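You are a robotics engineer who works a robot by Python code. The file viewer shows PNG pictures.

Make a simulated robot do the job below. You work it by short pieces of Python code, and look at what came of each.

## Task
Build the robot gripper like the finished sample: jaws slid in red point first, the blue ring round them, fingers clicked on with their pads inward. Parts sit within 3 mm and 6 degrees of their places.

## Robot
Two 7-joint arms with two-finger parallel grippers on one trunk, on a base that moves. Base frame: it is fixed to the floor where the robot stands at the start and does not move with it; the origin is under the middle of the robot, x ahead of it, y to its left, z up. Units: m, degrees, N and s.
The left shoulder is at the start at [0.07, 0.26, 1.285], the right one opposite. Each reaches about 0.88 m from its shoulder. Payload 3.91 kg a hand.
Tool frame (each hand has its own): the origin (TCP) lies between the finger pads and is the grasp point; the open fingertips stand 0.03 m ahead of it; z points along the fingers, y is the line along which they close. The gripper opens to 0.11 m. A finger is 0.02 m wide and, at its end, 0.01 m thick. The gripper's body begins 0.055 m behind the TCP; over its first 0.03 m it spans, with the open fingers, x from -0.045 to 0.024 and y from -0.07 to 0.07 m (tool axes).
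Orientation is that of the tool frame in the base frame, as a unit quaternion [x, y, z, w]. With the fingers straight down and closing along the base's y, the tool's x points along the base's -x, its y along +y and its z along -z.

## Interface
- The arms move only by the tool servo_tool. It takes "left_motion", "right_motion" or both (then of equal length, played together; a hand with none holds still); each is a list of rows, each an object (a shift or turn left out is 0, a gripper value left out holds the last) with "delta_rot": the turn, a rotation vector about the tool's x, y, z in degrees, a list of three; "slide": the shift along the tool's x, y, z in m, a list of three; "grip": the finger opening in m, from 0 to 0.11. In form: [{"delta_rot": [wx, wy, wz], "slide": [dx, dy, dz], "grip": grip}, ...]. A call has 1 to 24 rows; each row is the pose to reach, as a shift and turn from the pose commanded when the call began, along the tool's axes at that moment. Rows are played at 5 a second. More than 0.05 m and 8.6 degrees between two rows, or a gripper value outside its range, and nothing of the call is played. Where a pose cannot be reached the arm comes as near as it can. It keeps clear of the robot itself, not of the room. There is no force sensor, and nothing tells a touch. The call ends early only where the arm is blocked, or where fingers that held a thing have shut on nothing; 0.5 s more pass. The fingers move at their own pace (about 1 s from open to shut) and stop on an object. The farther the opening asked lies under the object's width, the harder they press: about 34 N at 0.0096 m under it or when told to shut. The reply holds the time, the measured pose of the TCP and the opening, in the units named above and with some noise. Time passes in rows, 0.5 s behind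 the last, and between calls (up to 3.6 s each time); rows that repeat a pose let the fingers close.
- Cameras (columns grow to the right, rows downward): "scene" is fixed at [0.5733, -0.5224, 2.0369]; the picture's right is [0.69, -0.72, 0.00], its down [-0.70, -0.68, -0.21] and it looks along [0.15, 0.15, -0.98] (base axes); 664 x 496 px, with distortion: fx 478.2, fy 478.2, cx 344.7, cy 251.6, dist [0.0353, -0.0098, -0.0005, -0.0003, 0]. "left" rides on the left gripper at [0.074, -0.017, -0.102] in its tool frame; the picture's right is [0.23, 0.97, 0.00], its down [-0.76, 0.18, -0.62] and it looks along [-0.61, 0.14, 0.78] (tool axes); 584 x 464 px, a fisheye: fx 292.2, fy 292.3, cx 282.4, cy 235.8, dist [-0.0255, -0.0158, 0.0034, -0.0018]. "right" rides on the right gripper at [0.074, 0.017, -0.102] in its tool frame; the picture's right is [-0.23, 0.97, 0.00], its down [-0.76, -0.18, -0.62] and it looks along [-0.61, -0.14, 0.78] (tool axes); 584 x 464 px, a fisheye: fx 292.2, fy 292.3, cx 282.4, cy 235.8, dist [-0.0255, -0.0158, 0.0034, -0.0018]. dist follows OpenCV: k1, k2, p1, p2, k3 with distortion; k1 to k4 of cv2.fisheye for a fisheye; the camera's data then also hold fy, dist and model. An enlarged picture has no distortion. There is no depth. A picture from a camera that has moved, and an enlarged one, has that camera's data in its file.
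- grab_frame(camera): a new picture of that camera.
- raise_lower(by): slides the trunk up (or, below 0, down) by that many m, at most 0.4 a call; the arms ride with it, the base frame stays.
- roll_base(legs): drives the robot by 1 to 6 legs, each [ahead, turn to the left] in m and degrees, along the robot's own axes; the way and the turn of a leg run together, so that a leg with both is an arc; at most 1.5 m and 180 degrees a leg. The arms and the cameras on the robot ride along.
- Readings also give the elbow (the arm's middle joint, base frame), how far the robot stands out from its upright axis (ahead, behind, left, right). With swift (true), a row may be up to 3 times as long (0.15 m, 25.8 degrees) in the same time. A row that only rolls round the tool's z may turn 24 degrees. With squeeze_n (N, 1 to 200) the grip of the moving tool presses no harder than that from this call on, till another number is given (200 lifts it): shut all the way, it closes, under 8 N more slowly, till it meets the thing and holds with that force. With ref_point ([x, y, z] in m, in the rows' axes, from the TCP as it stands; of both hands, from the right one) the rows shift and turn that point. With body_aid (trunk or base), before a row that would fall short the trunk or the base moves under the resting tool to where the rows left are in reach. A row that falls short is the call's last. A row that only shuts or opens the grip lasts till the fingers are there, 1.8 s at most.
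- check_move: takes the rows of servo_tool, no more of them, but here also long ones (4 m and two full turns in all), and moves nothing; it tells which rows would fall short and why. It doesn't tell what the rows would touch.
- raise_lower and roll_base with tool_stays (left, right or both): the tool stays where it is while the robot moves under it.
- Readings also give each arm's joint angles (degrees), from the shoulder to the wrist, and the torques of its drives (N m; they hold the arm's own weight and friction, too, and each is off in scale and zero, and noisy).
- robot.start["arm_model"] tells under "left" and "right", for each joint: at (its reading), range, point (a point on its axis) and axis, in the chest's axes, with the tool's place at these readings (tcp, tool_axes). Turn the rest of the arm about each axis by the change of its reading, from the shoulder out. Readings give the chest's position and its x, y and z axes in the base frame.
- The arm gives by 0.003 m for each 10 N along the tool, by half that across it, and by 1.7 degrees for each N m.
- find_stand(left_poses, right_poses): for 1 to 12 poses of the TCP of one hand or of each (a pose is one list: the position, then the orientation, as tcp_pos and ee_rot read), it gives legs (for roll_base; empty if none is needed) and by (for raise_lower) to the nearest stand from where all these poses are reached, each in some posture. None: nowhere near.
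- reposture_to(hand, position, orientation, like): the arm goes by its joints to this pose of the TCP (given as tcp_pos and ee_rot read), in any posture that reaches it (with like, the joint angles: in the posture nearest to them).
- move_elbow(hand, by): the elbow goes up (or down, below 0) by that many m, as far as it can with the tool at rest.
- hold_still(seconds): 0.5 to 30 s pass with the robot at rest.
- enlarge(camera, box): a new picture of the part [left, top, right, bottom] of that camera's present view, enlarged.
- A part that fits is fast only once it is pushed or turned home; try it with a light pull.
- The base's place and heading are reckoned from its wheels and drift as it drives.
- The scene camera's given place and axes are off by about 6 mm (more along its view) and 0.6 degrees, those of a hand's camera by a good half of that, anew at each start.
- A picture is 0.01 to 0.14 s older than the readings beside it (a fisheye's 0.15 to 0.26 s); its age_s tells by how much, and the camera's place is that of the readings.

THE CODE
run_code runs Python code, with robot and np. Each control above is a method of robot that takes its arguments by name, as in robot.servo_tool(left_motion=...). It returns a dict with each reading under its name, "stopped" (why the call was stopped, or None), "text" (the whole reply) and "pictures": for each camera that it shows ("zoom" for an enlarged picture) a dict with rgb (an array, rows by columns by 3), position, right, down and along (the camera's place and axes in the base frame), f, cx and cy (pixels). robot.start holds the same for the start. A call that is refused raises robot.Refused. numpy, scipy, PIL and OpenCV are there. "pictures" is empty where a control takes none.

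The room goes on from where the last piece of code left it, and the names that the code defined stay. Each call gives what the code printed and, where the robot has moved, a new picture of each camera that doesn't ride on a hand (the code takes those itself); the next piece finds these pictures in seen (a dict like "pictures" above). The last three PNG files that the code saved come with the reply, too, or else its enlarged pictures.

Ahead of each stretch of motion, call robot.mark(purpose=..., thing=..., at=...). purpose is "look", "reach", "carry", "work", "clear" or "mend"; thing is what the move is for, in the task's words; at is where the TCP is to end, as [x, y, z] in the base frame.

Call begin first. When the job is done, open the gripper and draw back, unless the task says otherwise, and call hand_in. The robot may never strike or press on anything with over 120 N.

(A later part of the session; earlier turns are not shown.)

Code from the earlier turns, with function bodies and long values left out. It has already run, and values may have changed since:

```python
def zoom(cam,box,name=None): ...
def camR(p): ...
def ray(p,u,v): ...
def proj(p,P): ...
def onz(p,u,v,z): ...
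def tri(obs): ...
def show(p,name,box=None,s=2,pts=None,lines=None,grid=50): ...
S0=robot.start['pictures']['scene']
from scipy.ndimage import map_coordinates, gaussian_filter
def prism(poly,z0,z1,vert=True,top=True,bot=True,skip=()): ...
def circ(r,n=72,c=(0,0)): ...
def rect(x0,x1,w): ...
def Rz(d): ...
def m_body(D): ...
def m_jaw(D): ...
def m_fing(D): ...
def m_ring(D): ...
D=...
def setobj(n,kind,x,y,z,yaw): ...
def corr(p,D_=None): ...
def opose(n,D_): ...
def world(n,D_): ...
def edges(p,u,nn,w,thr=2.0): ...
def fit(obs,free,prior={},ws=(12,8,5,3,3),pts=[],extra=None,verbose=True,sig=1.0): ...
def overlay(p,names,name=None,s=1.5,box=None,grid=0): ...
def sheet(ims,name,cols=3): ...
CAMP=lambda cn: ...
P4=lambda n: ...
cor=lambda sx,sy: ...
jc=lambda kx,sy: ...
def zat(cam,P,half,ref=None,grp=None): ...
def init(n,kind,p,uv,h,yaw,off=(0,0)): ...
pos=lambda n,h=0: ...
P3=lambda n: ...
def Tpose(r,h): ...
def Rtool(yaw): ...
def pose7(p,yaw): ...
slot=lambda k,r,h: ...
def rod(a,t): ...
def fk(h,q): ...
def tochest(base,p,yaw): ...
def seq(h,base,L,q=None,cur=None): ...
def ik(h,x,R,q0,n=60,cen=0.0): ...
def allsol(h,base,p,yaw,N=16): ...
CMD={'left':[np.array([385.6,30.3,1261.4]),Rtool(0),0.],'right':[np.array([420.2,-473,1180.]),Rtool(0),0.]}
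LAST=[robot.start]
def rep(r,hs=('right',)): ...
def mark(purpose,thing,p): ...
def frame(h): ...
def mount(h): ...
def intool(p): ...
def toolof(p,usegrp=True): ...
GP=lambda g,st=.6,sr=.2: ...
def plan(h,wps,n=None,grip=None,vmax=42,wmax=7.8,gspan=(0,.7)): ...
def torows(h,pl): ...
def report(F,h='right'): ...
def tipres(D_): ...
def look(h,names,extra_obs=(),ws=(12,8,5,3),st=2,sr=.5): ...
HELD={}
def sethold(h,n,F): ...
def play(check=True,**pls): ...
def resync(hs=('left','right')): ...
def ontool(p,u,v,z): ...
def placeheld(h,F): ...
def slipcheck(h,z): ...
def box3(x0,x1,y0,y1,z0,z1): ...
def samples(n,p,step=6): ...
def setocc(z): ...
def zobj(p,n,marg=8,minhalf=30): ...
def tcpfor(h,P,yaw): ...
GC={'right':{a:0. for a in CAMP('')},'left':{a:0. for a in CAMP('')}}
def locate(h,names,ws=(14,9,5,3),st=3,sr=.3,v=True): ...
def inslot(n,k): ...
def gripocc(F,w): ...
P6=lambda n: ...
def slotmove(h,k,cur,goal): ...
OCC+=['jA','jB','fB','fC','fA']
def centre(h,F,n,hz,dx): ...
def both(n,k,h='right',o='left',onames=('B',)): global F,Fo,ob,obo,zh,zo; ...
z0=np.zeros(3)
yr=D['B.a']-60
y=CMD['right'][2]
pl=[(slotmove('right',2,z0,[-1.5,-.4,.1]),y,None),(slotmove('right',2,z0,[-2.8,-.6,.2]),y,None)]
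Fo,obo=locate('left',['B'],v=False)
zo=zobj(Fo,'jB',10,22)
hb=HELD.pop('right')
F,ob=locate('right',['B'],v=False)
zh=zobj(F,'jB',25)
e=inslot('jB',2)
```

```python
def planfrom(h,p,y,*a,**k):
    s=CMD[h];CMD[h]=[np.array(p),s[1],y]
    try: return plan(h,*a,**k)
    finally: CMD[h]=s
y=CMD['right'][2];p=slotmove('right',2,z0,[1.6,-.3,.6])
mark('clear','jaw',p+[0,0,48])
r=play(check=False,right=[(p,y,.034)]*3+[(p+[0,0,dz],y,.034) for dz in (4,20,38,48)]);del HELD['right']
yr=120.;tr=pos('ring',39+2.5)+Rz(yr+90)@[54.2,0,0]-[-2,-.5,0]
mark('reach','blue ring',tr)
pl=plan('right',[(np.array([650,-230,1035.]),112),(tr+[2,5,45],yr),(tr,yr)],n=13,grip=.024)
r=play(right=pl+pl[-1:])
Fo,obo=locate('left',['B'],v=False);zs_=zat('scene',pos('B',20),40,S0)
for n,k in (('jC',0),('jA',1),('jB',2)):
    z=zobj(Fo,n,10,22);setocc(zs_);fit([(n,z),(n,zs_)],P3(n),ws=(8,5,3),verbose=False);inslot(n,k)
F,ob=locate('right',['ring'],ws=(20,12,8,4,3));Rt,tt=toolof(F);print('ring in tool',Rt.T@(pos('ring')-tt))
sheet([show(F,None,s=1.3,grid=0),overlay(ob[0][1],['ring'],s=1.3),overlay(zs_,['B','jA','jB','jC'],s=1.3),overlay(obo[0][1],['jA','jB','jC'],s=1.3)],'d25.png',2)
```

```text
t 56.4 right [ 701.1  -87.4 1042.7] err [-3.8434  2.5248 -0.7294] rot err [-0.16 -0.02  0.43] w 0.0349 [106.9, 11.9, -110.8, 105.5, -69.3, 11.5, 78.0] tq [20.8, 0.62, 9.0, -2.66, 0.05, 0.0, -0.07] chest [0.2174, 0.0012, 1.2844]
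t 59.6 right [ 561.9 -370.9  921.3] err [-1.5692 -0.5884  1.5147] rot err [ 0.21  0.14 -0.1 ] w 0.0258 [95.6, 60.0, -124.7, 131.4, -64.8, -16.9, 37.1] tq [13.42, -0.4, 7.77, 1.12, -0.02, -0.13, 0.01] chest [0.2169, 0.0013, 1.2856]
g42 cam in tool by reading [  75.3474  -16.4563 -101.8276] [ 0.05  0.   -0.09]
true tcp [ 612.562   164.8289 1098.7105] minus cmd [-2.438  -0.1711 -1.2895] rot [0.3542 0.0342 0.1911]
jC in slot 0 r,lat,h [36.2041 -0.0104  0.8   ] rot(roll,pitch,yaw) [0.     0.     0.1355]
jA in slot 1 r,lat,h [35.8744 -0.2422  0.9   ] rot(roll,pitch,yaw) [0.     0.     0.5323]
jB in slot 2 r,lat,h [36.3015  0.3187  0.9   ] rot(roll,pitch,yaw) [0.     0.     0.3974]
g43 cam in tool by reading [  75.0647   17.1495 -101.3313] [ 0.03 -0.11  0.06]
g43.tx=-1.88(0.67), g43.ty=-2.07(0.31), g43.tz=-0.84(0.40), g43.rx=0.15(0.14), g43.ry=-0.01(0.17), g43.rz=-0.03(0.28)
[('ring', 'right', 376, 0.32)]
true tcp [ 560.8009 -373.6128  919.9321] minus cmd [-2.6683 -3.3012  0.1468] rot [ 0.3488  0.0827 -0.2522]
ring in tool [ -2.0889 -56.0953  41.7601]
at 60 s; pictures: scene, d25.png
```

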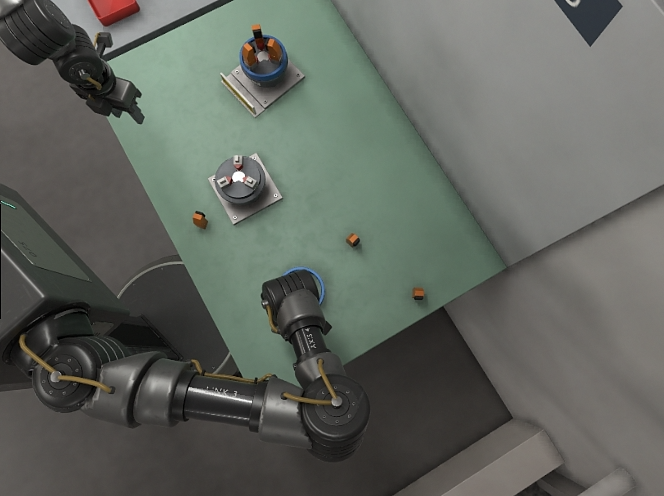

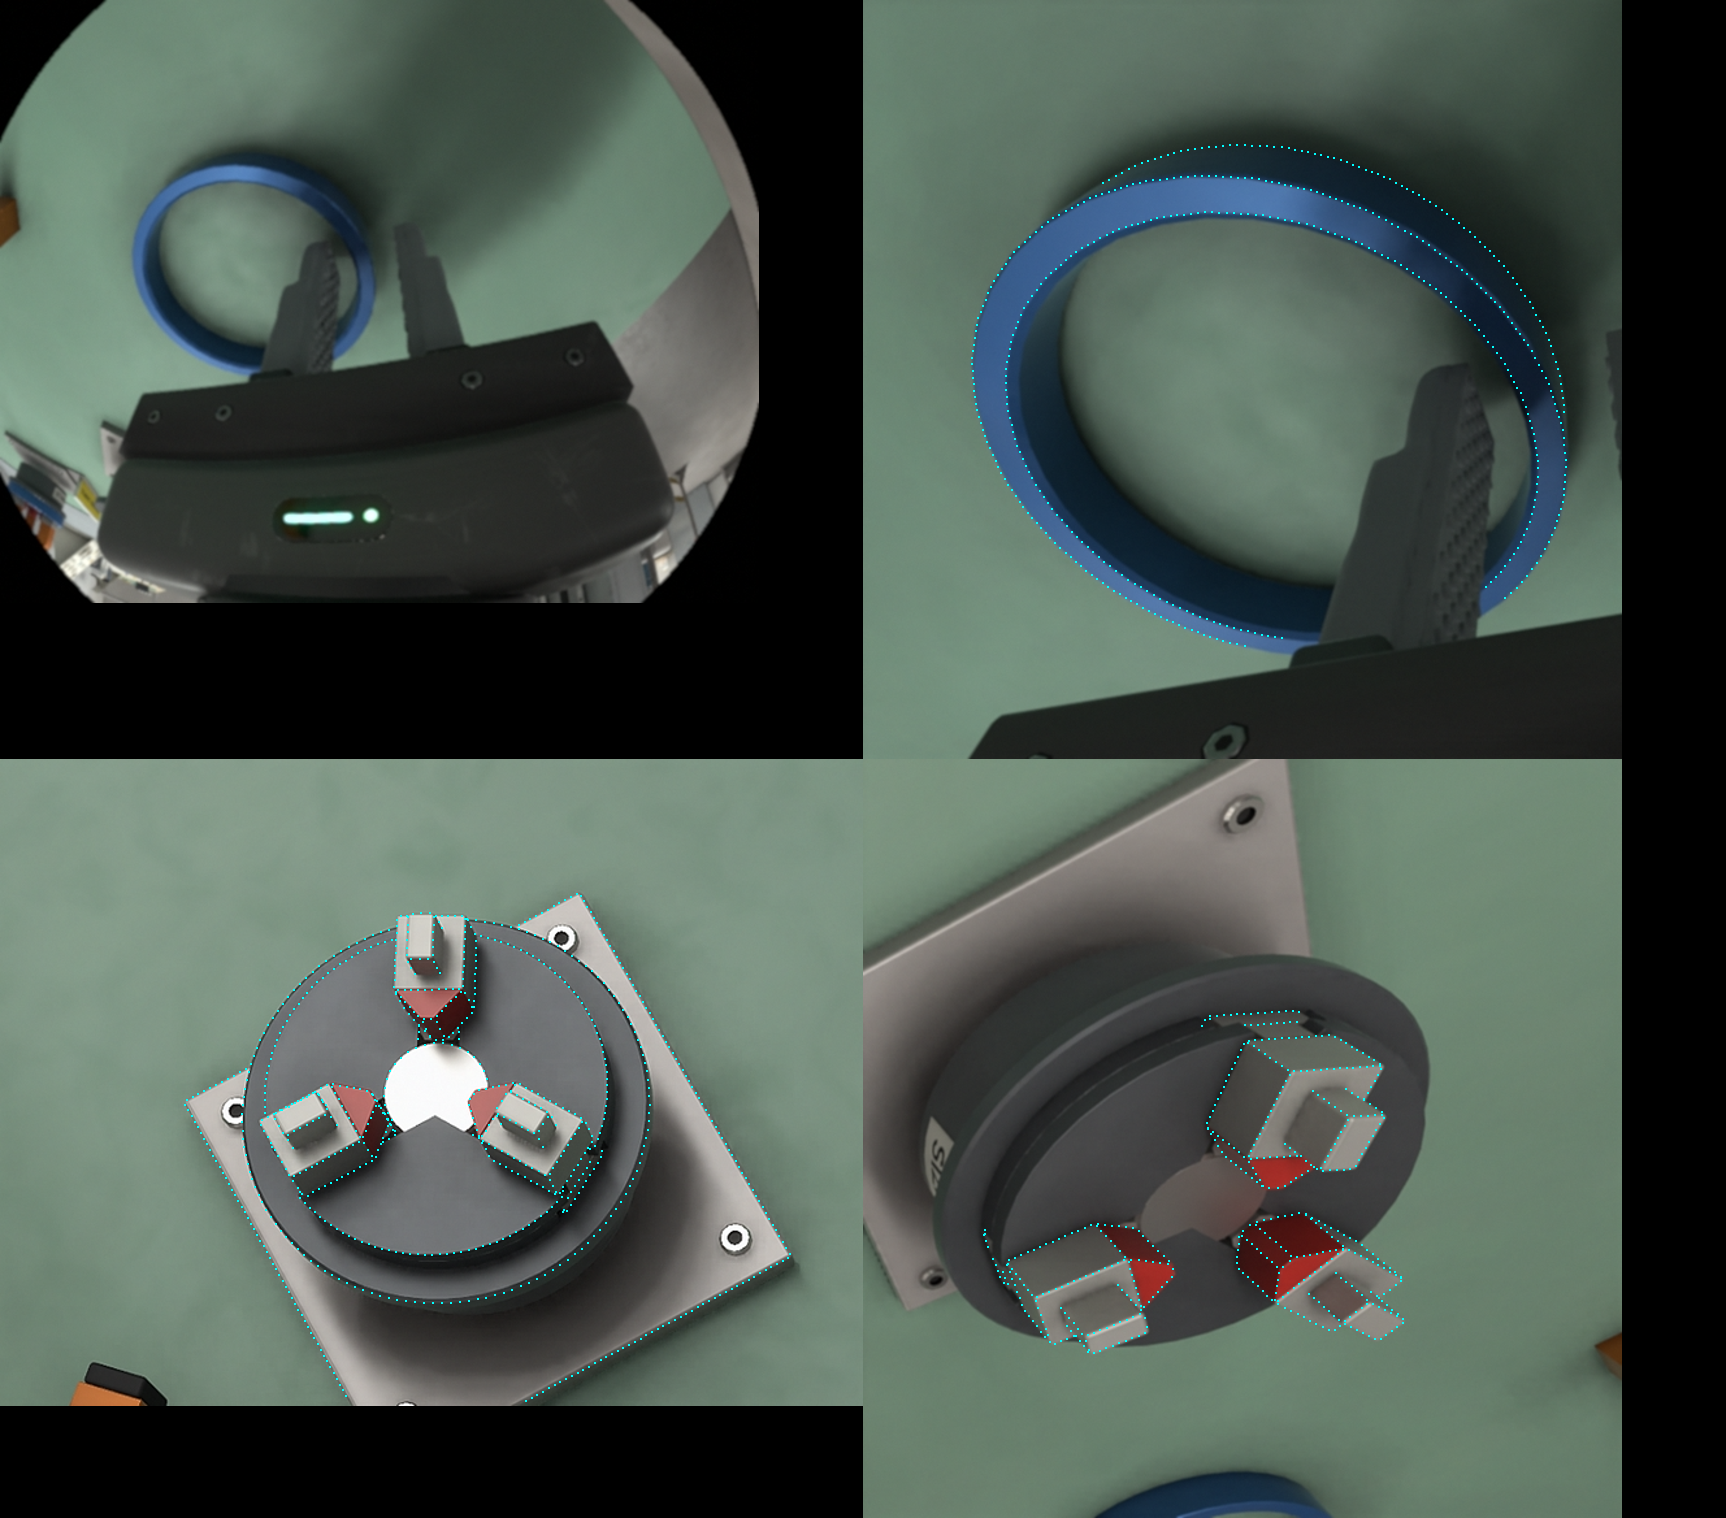

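```python
p,_,y=CMD['right'];p=p+Rt@[-2.0,-2.0,3.0]
r=play(check=False,squeeze_n=22,right=[(p,y,.02),(p,y,.016),(p,y,0.)])
F,ob=locate('right',['ring'],ws=(12,8,4,3),v=False);D['ring.a']=0.;sethold('right','ring',F)
mark('carry','blue ring',pos('B',45)+Rz(224.5)@[54,0,0])
pl=[(p+[0,0,2],y,None)]+plan('right',[(p+[1,4,30],y+.5)],n=5)
r=play(right=pl)
def relocheld(h,F,z,n,free,pri={}):
    fit([(n,z)],free,pri,ws=(16,10,6,3));sethold(h,n,F)
F=frame('right')
for a in CAMP(''): D[F['grp']+a]=GC['right'][a]
placeheld('right',F);z=zobj(F,'ring',14);im0=overlay(z,['ring'],s=1.3)
RF=['ring.x','ring.y','ring.z','ring.rx','ring.ry']
relocheld('right',F,z,'ring',RF)
sheet([im0,overlay(z,['ring'],s=1.3)],'d26.png',2)
```

```text
t 61.1 right [ 563.8 -365.9  918. ] err [-0.4089  1.6645  1.1991] rot err [0.31 0.08 0.51] w 0.0074 [94.8, 59.1, -124.5, 131.2, -64.5, -17.3, 37.1] tq [12.54, -0.88, 8.14, 0.74, 0.07, -0.05, -0.04] chest [0.2169, 0.0014, 1.2856]
g44 cam in tool by reading [  73.509    17.957  -101.4296] [ 0.   -0.09  0.24]
true tcp [ 564.5118 -365.6176  915.2718] minus cmd [ 0.3029  1.9469 -1.529 ] rot [0.1269 0.1529 0.2455]
held ring [  3.3069 -48.999   36.9174] [-0.1061 -0.1686 14.7544]
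t 62.6 right [ 565.1 -362.6  946.4] err [-0.1089  0.9645 -0.4009] rot err [0.21 0.14 0.01] w 0.0073 [99.0, 59.2, -123.1, 134.4, -68.1, -13.6, 40.9] tq [13.1, -2.16, 7.71, 0.47, -0.03, -0.03, -0.02] chest [0.2172, 0.0012, 1.2856]
g45 cam in tool by reading [  73.8183   18.3712 -101.1262] [-0.14 -0.04  0.27]
ring.x=610.97(0.09), ring.y=-338.45(0.12), ring.z=903.99(0.19), ring.rx=3.55(0.14), ring.ry=-1.99(0.20)
[('ring', 'right', 219, 0.92)]
held ring [  2.2818 -51.6451  39.3707] [ 3.6817 -1.8542 14.7605]
at 63 s; pictures: scene, d26.png
```

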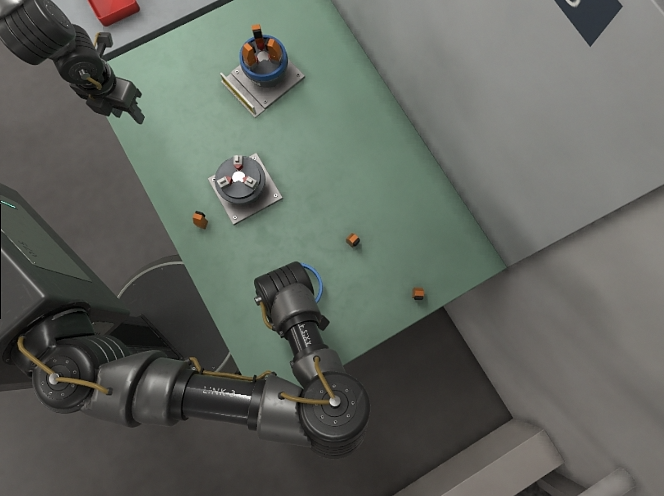

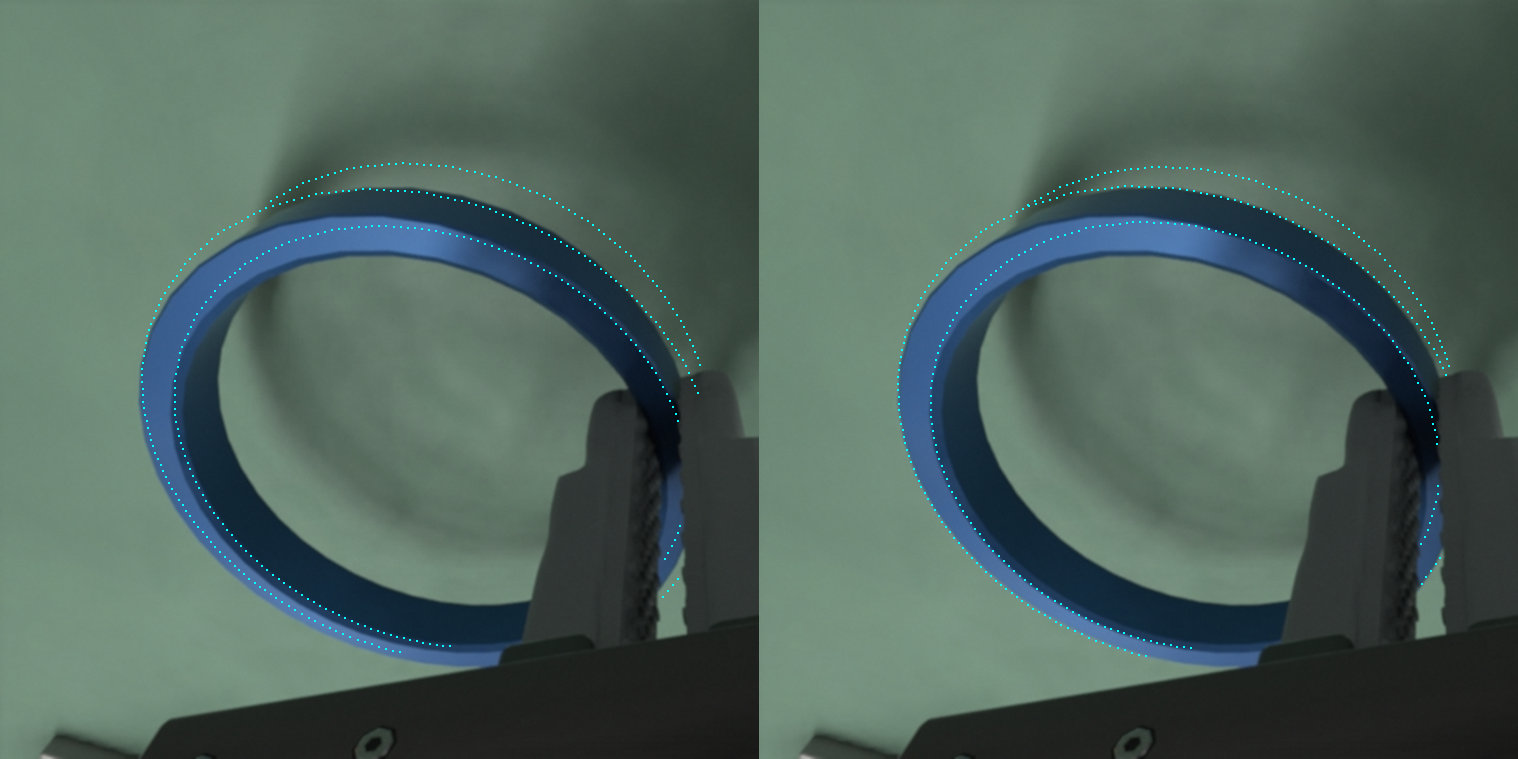

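```python
GC['right']={a:D['g43'+a] for a in CAMP('')}
for a in CAMP(''): D[F['grp']+a]=GC['right'][a]
for x0 in (-3,0):
    HELD['right']=('ring',Rtool(y).T,np.array([x0,-54,38.5]));placeheld('right',F)
    fit([('ring',z)],['ring.x','ring.y'],ws=(10,6,4))
    fit([('ring',z)],RF+['ring.a'],ws=(6,4,3));sethold('right','ring',F)
Fo,obo=locate('left',['B'],v=False);zo=zobj(Fo,'ring',8,22)
sheet([overlay(z,['ring'],s=1.3),overlay(zo,['ring'],s=1.3)],'d27.png',2)
```

```text
ring.x=608.18(0.04), ring.y=-336.96(0.03)
[('ring', 'right', 318, 1.06)]
ring.x=608.40(0.06), ring.y=-337.02(0.07), ring.z=905.95(0.14), ring.rx=-0.12(0.08), ring.ry=0.74(0.12), ring.a=2.00(0.42)
[('ring', 'right', 318, 0.34)]
held ring [ -0.1476 -53.9591  39.0668] [ -0.4565   0.5833 -28.2479]
ring.x=608.21(0.04), ring.y=-336.99(0.03)
[('ring', 'right', 317, 1.1)]
ring.x=608.40(0.06), ring.y=-337.02(0.07), ring.z=905.95(0.14), ring.rx=-0.12(0.08), ring.ry=0.75(0.12), ring.a=1.98(0.42)
[('ring', 'right', 318, 0.35)]
held ring [ -0.1473 -53.9589  39.0661] [ -0.4568   0.5841 -28.2642]
g46 cam in tool by reading [  75.3474  -16.4563 -101.8276] [ 0.04 -0.01 -0.11]
true tcp [ 612.5118  164.7402 1098.6327] minus cmd [-2.4882 -0.2598 -1.3673] rot [0.3624 0.0517 0.179 ]
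at 63 s; pictures: d27.png
```

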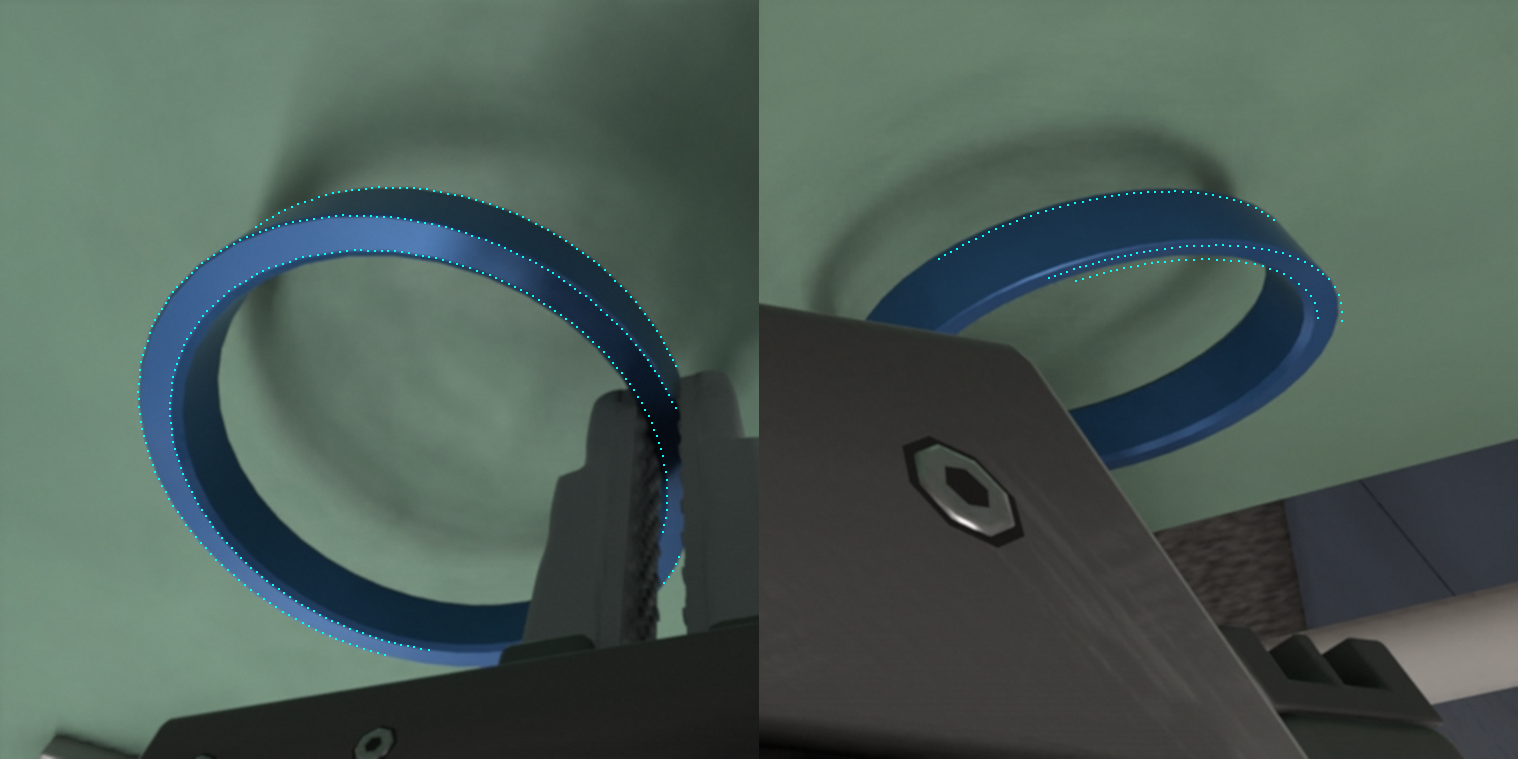

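```python
yr=134.5;tr=tcpfor('right',pos('B',35),yr)-[-2.4,-.5,0]
p,_,y=CMD['right']
pl=plan('right',[(np.array([590,-290,1025.]),y+4),(np.array([640,-150,1052.]),yr-2),(tr+[0,-1,14],yr),(tr,yr)],n=15)
r=play(right=pl+pl[-1:])
if 'ring' not in OCC: OCC.append('ring')
def ringlook():
    global F,Fo,zh,zo,ob,obo
    F,ob=locate('right',['B'],v=False);zh=zobj(F,'ring',14)
    Fo,obo=locate('left',['B'],v=False);zo=zobj(Fo,'ring',10,22);zo['occ']['grip']=gripocc(F,LAST[0]['right_width'])
    print('pred',pos('ring')-pos('B'));g1,g2=F['grp'],Fo['grp']
    fit(ob+obo+[('ring',zh),('ring',zo)]+[(n,zh) for n in ('jA','jB','jC')],RF+CAMP(g1)+CAMP(g2),{**GP(g1,3,.3),**GP(g2,3,.3)},ws=(8,5,3),sig=2.5,verbose=False)
    sethold('right','ring',F);e=pos('ring')-pos('B');print('ring rel',e,D['ring.rx'],D['ring.ry']);return e
e=ringlook()
sheet([overlay(zh,['ring','B','jA','jB','jC'],s=1.5),overlay(zo,['ring','B','jA','jB','jC'],s=1.5)],'d28.png',2)
```

```text
t 66.0 right [ 656.   -92.3 1020.5] err [-2.6892  2.3226 -1.3293] rot err [ 0.36 -0.03  0.11] w 0.0073 [104.6, 13.0, -110.2, 115.9, -68.5, 5.5, 57.1] tq [19.99, 1.01, 9.46, -1.75, 0.11, -0.22, -0.01] chest [0.2171, 0.0014, 1.285]
g47 cam in tool by reading [  74.2396   18.9486 -102.001 ] [-0.06 -0.11  0.1 ]
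true tcp [ 655.3843  -95.6449 1023.375 ] minus cmd [-3.305  -1.0223  1.5457] rot [ 0.6521 -0.3231  0.0725]
g48 cam in tool by reading [  74.7686  -18.8233 -101.2168] [0.05 0.18 0.06]
true tcp [ 612.7778  165.2351 1098.5798] minus cmd [-2.2222  0.2351 -1.4202] rot [0.3688 0.0424 0.1842]
pred [-0.7348 -0.0327 37.1971]
held ring [ -0.1804 -53.8626  39.2382] [ -0.4754   0.4769 -28.1817]
ring rel [-0.4276  1.3686 35.9741] -0.2263677446006005 0.11779470733947295
at 66 s; pictures: scene, d28.png
```

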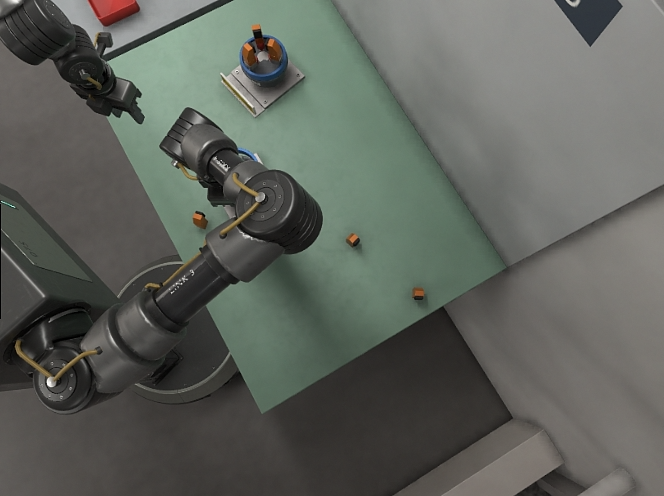

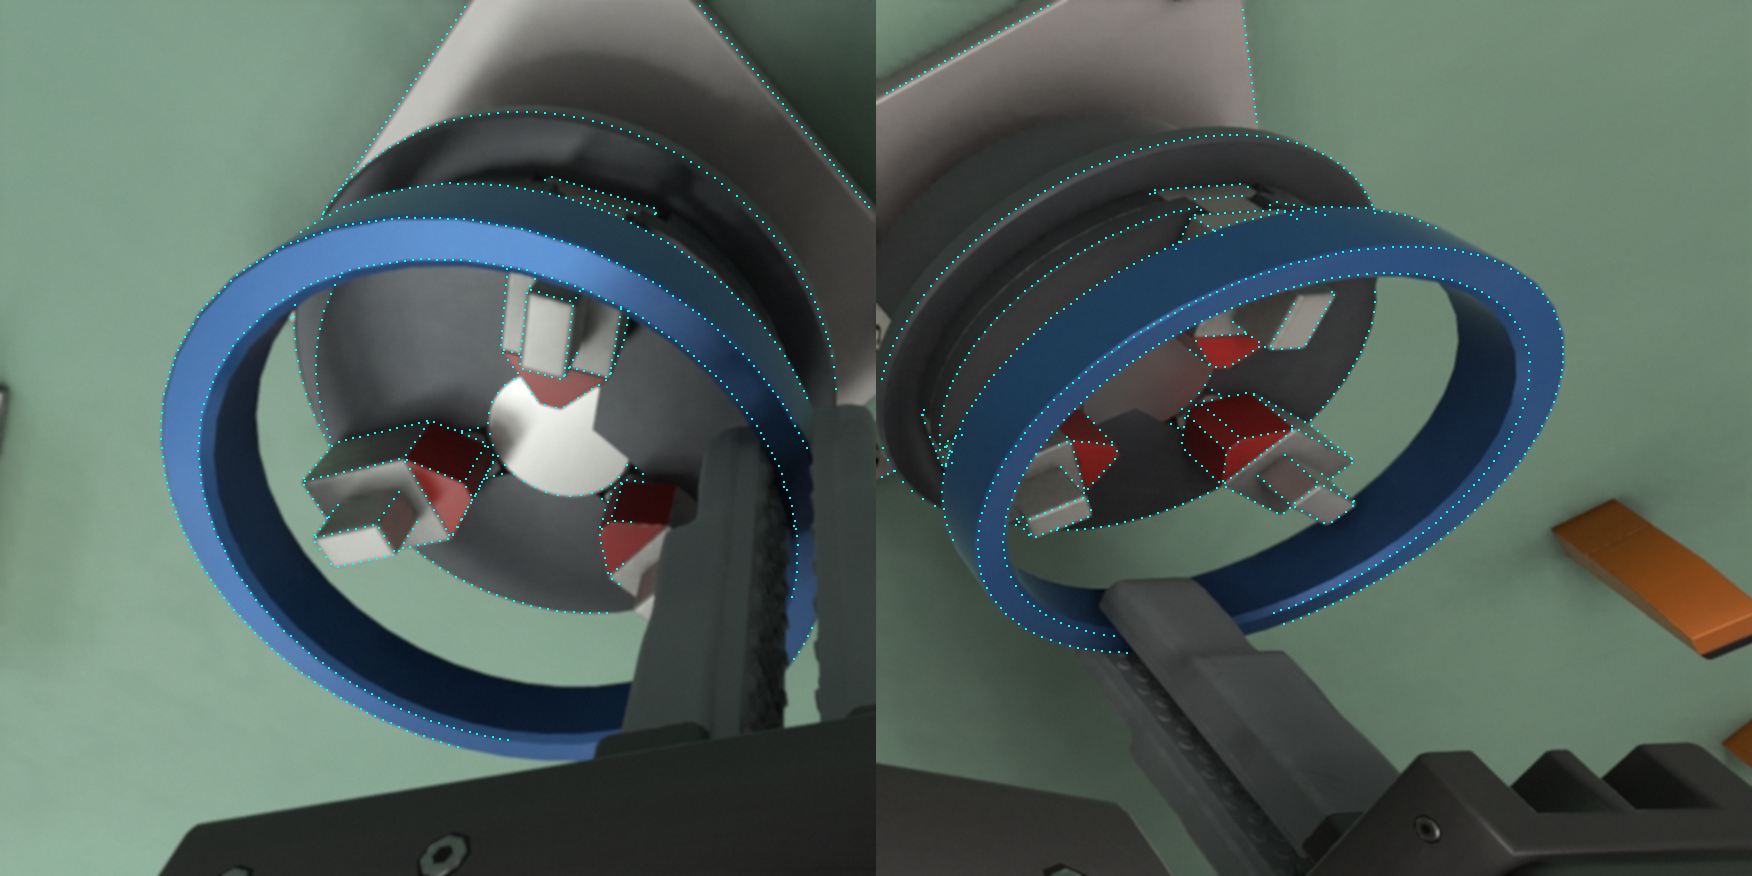

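```python
p,_,y=CMD['right']
pl=plan('right',[(p-e+[0,0,33],y),(p-e+[0,0,17],y)],n=6)
r=play(right=pl)
e=ringlook()
sheet([overlay(zh,['ring','B','jA','jB','jC'],s=1.3),overlay(zo,['ring','B','jA','jB','jC'],s=1.3)],'d29.png',2)
```

```text
t 67.7 right [ 655.8  -94.1 1002.6] err [-3.3169  1.8912 -0.2551] rot err [ 0.36 -0.03 -0.04] w 0.0073 [102.4, 13.1, -111.3, 115.3, -67.9, 3.1, 56.3] tq [20.24, 0.18, 9.72, -1.29, 0.04, -0.1, -0.02] chest [0.217, 0.0018, 1.2849]
g49 cam in tool by reading [  75.3341   16.8367 -101.496 ] [-0.08 -0.03  0.1 ]
true tcp [ 656.0685  -98.329  1004.2651] minus cmd [-3.0484 -2.3379  1.4099] rot [ 0.4005 -0.0266 -0.0353]
g50 cam in tool by reading [  74.725   -18.9578 -101.2158] [0.04 0.2  0.06]
true tcp [ 612.508   165.2204 1098.073 ] minus cmd [-2.492   0.2204 -1.927 ] rot [0.2566 0.0123 0.2151]
pred [-0.2711 -3.0007 17.5471]
held ring [ -0.1009 -53.7052  39.1273] [ -0.6306   0.5991 -28.3956]
ring rel [-0.2453 -3.0273 17.4839] -0.4454880702337619 0.3483827312063905
at 68 s; pictures: scene, d29.png
```

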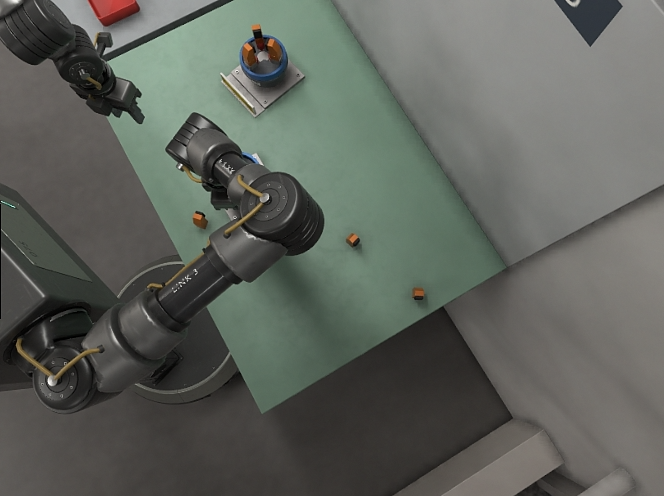

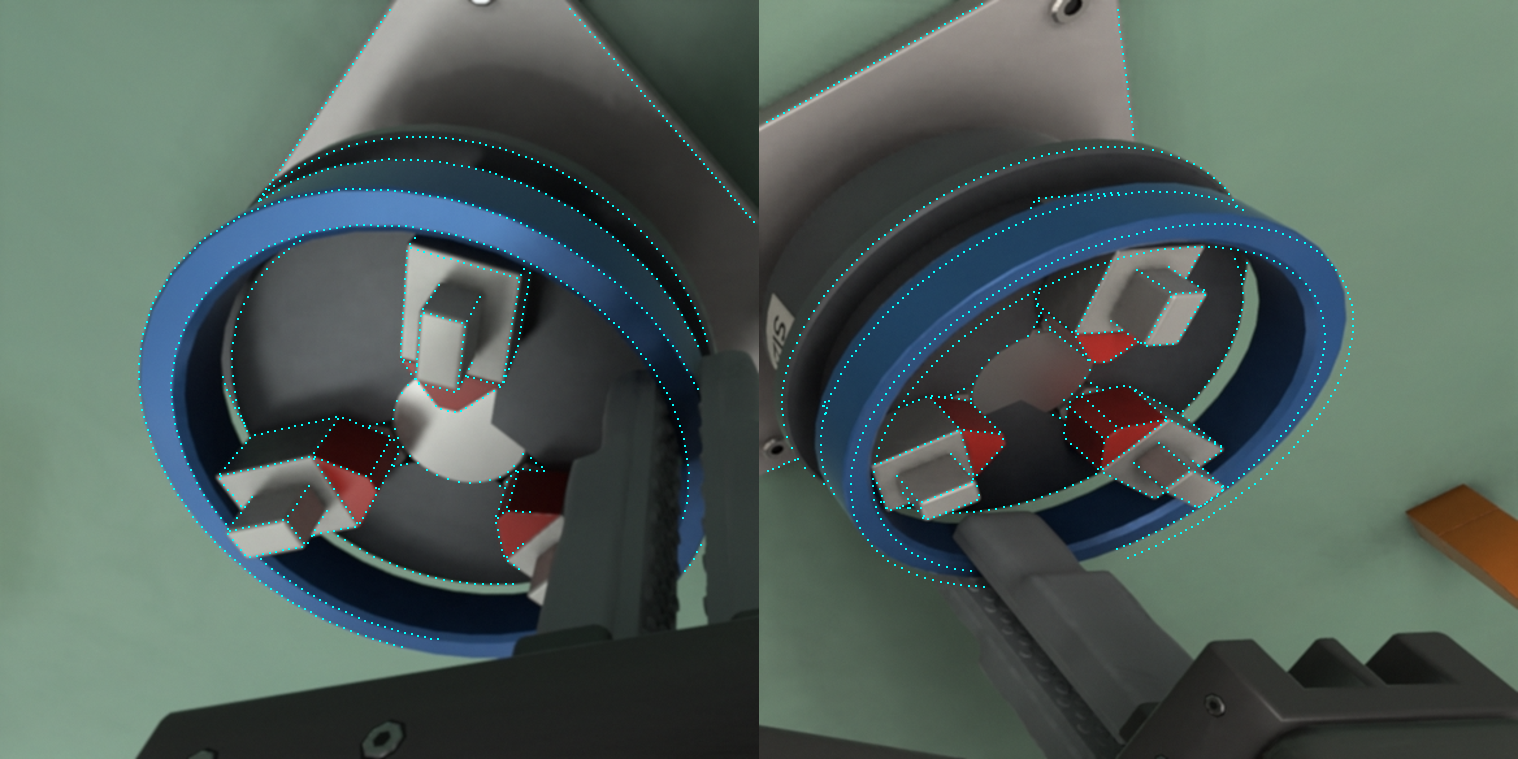

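```python
import itertools
def gridsearch(obs,keys,spans,step=.5):
    M=[];x0=np.array([D[k] for k in keys])
    for n,p in obs:
        I,J,T,u,nn=samples(n,p)
        if len(I)==0: continue
        if '_gx' not in p:
            g=np.sqrt(p['rgb'].astype(float)+4)*16;p['_gx']=gaussian_filter(g,(1.5,1.5,0),order=(0,1,0));p['_gy']=gaussian_filter(g,(1.5,1.5,0),order=(1,0,0))
        Jc=[]
        for k in keys:
            D_=dict(D);D_[k]+=1;V=np.vstack([w_[0] for w_ in world(n,D_)]);Jc.append(proj(corr(p,D_),V[I]*(1-T)+V[J]*T)-u)
        M.append((p,u,nn,np.array(Jc)))
    G=np.array(list(itertools.product(*[np.arange(-s,s+1e-6,step) for s in spans])));S=np.zeros(len(G))
    for p,u,nn,Jc in M:
        H,W=p['rgb'].shape[:2]
        for i in range(0,len(G),1000):
            uu=np.rint(u[None]+np.einsum('gk,knc->gnc',G[i:i+1000],Jc)).astype(int);x=uu[...,0].clip(0,W-1);y_=uu[...,1].clip(0,H-1)
            S[i:i+1000]+=np.sqrt(np.linalg.norm(p['_gx'][y_,x]*nn[None,:,:1]+p['_gy'][y_,x]*nn[None,:,1:],axis=2)).sum(1)
    D.update(zip(keys,map(float,x0+G[S.argmax()])))
INB=['jA','jB','jC']
def locate(h,names,st=3,sr=.3,v=False,span=(5,5,3),**k):
    F=frame(h);g=F['grp'];D[g+'.ty']=-2.;D[g+'.tx']=-.5
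    if h in HELD: placeheld(h,F)
    obs=[(n,zobj(F,n,14)) for n in names];o2=list(obs)
    for n,z in obs:
        if n=='B': o2+=[(m,z) for m in INB]
    gridsearch(o2,CAMP(g)[:3],span)
    if h in HELD:
        placeheld(h,F)
        for n,z in obs: setocc(z)
    fit(o2,CAMP(g),GP(g,st,sr),ws=(5,4,3),sig=2.5,verbose=v)
    report(F,h)
    if h in HELD: placeheld(h,F)
    return F,o2
def ringlook():
    global F,Fo,zh,zo,ob,obo
    F,ob=locate('right',['B']);zh=zobj(F,'ring',14)
    Fo,obo=locate('left',['B']);zo=zobj(Fo,'ring',10,22);zo['occ']['grip']=gripocc(F,LAST[0]['right_width'])
    print('pred',pos('ring')-pos('B'));g1,g2=F['grp'],Fo['grp']
    fit(ob+obo+[('ring',zh),('ring',zo)],RF+CAMP(g1)+CAMP(g2),{**GP(g1,3,.3),**GP(g2,3,.3)},ws=(6,4,3),sig=2.5,verbose=False)
    sethold('right','ring',F);e=pos('ring')-pos('B');print('ring rel',e,D['ring.rx'],D['ring.ry']);return e
e=ringlook()
sheet([overlay(zh,['ring','B','jA','jB','jC'],s=1.3),overlay(zo,['ring','B','jA','jB','jC'],s=1.3)],'d30.png',2)
```

```text
g51 cam in tool by reading [  75.3341   16.8367 -101.496 ] [-0.08 -0.03  0.1 ]
true tcp [ 655.9935  -96.3949 1001.9129] minus cmd [-3.1233 -0.4038 -0.9423] rot [ 0.384  -0.3825 -0.0039]
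g52 cam in tool by reading [  74.725   -18.9578 -101.2158] [0.04 0.2  0.06]
true tcp [ 612.4541  165.1141 1098.5219] minus cmd [-2.5459  0.1141 -1.4781] rot [0.3189 0.0314 0.2382]
pred [-0.182  -1.2253 15.5321]
held ring [ -0.1261 -53.9481  39.3653] [ -0.5319   0.4697 -28.3839]
ring rel [ 0.0018 -1.0707 15.4004] -0.2870259839068019 -0.078270113956176
at 68 s; pictures: d30.png
```

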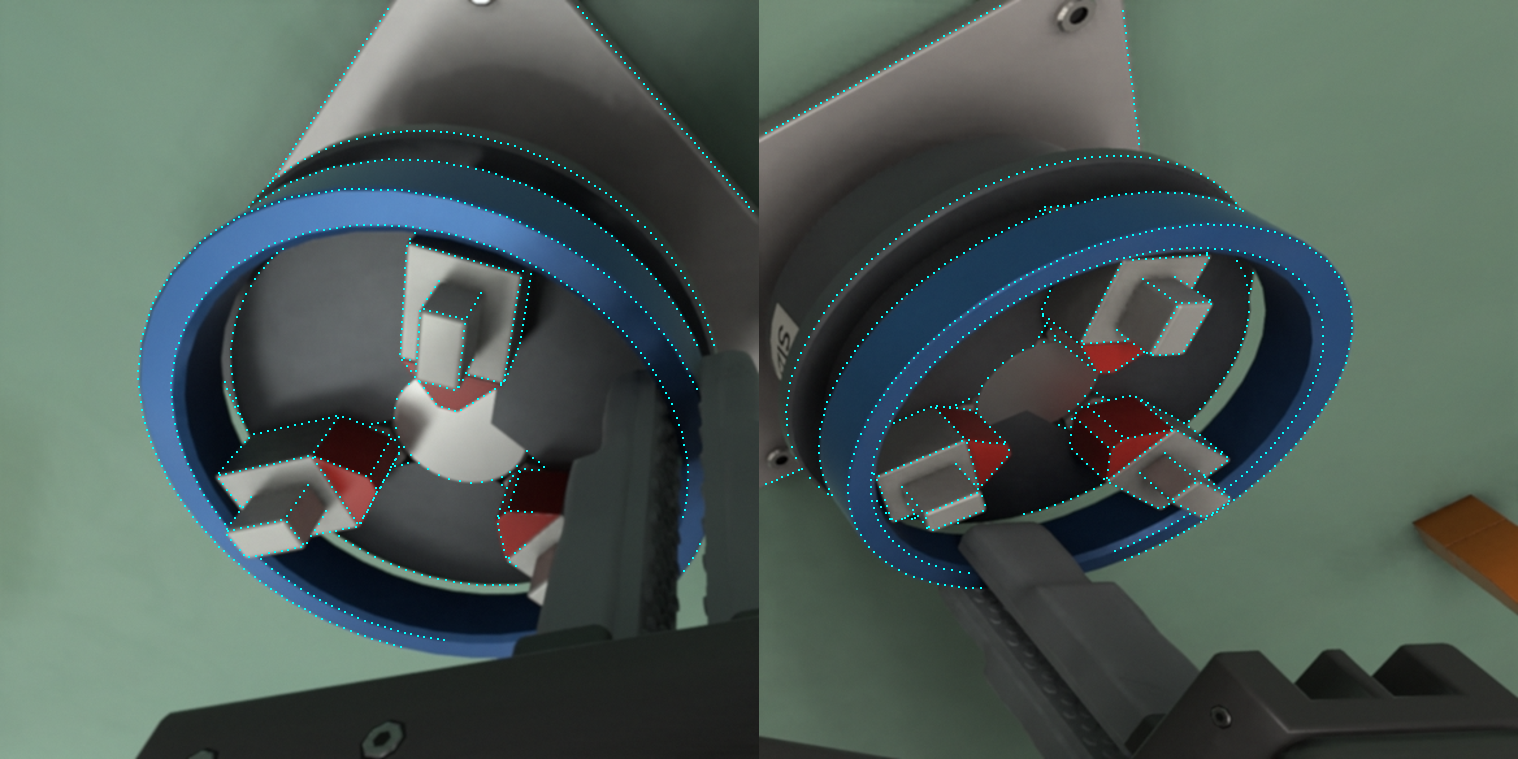

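```python
p,_,y=CMD['right']
pl=[(p+[0,.8,-dz],y,None) for dz in (.3,1.5,4,7,9,9.8)]
r=play(right=pl)
e=ringlook()
sheet([overlay(zh,['ring','B','jA','jB','jC'],s=1.3),overlay(zo,['ring','B','jA','jB','jC'],s=1.3)],'d31.png',2)
```

```text
t 69.3 right [656.6 -93.2 993.7] err [-2.5169  1.9912  0.6449] rot err [ 0.36 -0.03 -0.04] w 0.0073 [101.3, 12.8, -111.8, 114.6, -67.7, 2.1, 55.8] tq [20.07, 0.13, 9.51, -1.84, 0.06, -0.18, -0.05] chest [0.2171, 0.0019, 1.2849]
g53 cam in tool by reading [  74.1425   18.0491 -101.6968] [-0.05 -0.05 -0.06]
true tcp [655.999  -95.3263 993.5974] minus cmd [-3.1179 -0.1351  0.5423] rot [ 0.3731 -0.395   0.0651]
g54 cam in tool by reading [  74.7684  -18.8225 -101.1168] [0.03 0.2  0.06]
true tcp [ 612.2668  164.8339 1098.393 ] minus cmd [-2.7332 -0.1661 -1.607 ] rot [ 0.3496 -0.0046  0.2426]
pred [-0.0568  0.0721  6.9822]
held ring [ -0.1734 -53.8342  39.3022] [ -0.4643   0.5204 -28.3896]
ring rel [-0.186   0.0179  7.063 ] -0.2565557611918081 -0.06354763041194567
at 69 s; pictures: scene, d31.png
```

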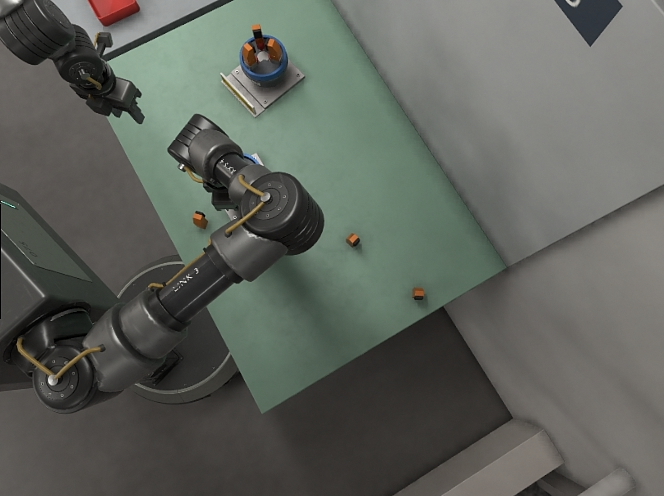

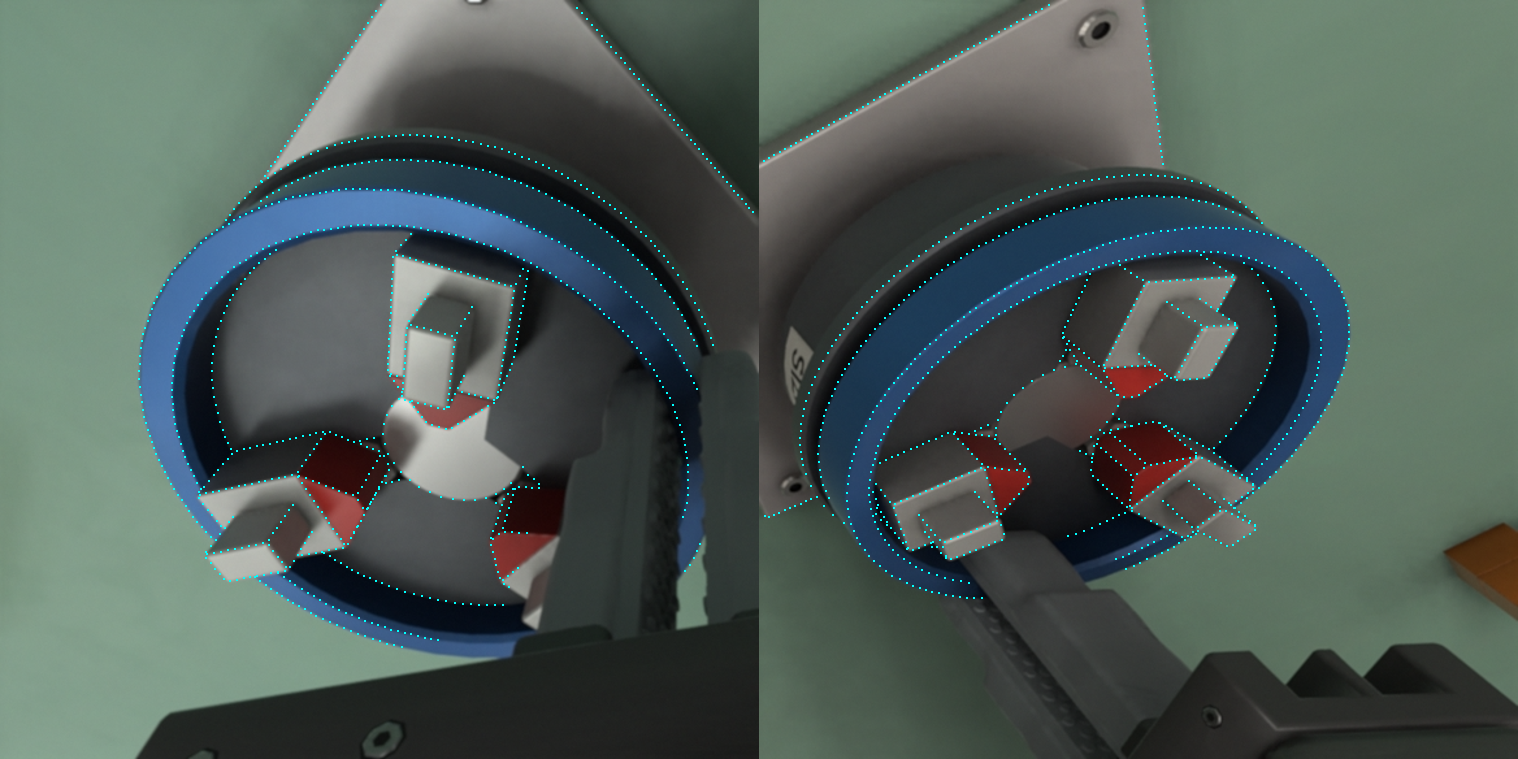

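```python
p,_,y=CMD['right'];p=p+[0,0,-1.6]
mark('clear','blue ring',p+[0,0,48])
r=play(check=False,right=[(p,y,None),(p,y,.016),(p,y,.016)]+[(p+[0,0,dz],y,.016) for dz in (4,18,36,48)]);del HELD['right']
setobj('ring','ring',*pos('B',.8),D['ring.a'])
F,ob=locate('right',['B']);zh=zobj(F,'ring',14)
Fo,obo=locate('left',['B']);zo=zobj(Fo,'ring',10,22)
gridsearch([('ring',zh),('ring',zo)],RF[:3],(2,2,5))
fit([('ring',zh),('ring',zo)],RF,ws=(6,4,3));print('ring rel',pos('ring')-pos('B'))
for n,k in (('jC',0),('jA',1),('jB',2)):
    fit([(n,zh),(n,zo)],P3(n),ws=(6,4,3),verbose=False);inslot(n,k)
sheet([overlay(zh,['ring','B','jA','jB','jC'],s=1.3),overlay(zo,['ring'],s=1.3)],'d32.png',2)
```

```text
t 71.3 right [ 654.3  -92.  1039.7] err [-4.8169  3.1912  0.2449] rot err [ 0.36 -0.03 -0.04] w 0.0155 [106.9, 13.4, -109.4, 116.8, -68.7, 7.8, 57.8] tq [19.7, 1.13, 9.44, -1.91, -0.1, -0.03, -0.01] chest [0.2168, 0.0017, 1.2855]
g55 cam in tool by reading [  74.9162   17.1278 -100.5957] [-0.02 -0.05  0.1 ]
true tcp [ 653.8054  -94.5113 1036.9514] minus cmd [-5.3114  0.6799 -2.5038] rot [ 0.3695 -0.4442  0.0104]
g56 cam in tool by reading [  74.7684  -18.8225 -101.1168] [0.04 0.2  0.06]
true tcp [ 611.9506  164.7828 1098.3952] minus cmd [-3.0494 -0.2172 -1.6048] rot [ 0.3611 -0.0001  0.2491]
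ring.x=694.98(0.02), ring.y=-57.26(0.02), ring.z=948.36(0.03), ring.rx=-0.23(0.04), ring.ry=-0.26(0.07)
[('ring', 'right', 371, 0.43), ('ring', 'left', 338, 0.82)]
ring rel [ 0.3058 -0.0657  0.5927]
jC in slot 0 r,lat,h [36.1775 -0.0896  0.8   ] rot(roll,pitch,yaw) [0.    0.    0.559]
jA in slot 1 r,lat,h [36.0138 -0.2262  0.9   ] rot(roll,pitch,yaw) [ 0.      0.     -0.1528]
jB in slot 2 r,lat,h [36.2446  0.2797  0.9   ] rot(roll,pitch,yaw) [0.     0.     0.2113]
at 71 s; pictures: scene, d32.png
```

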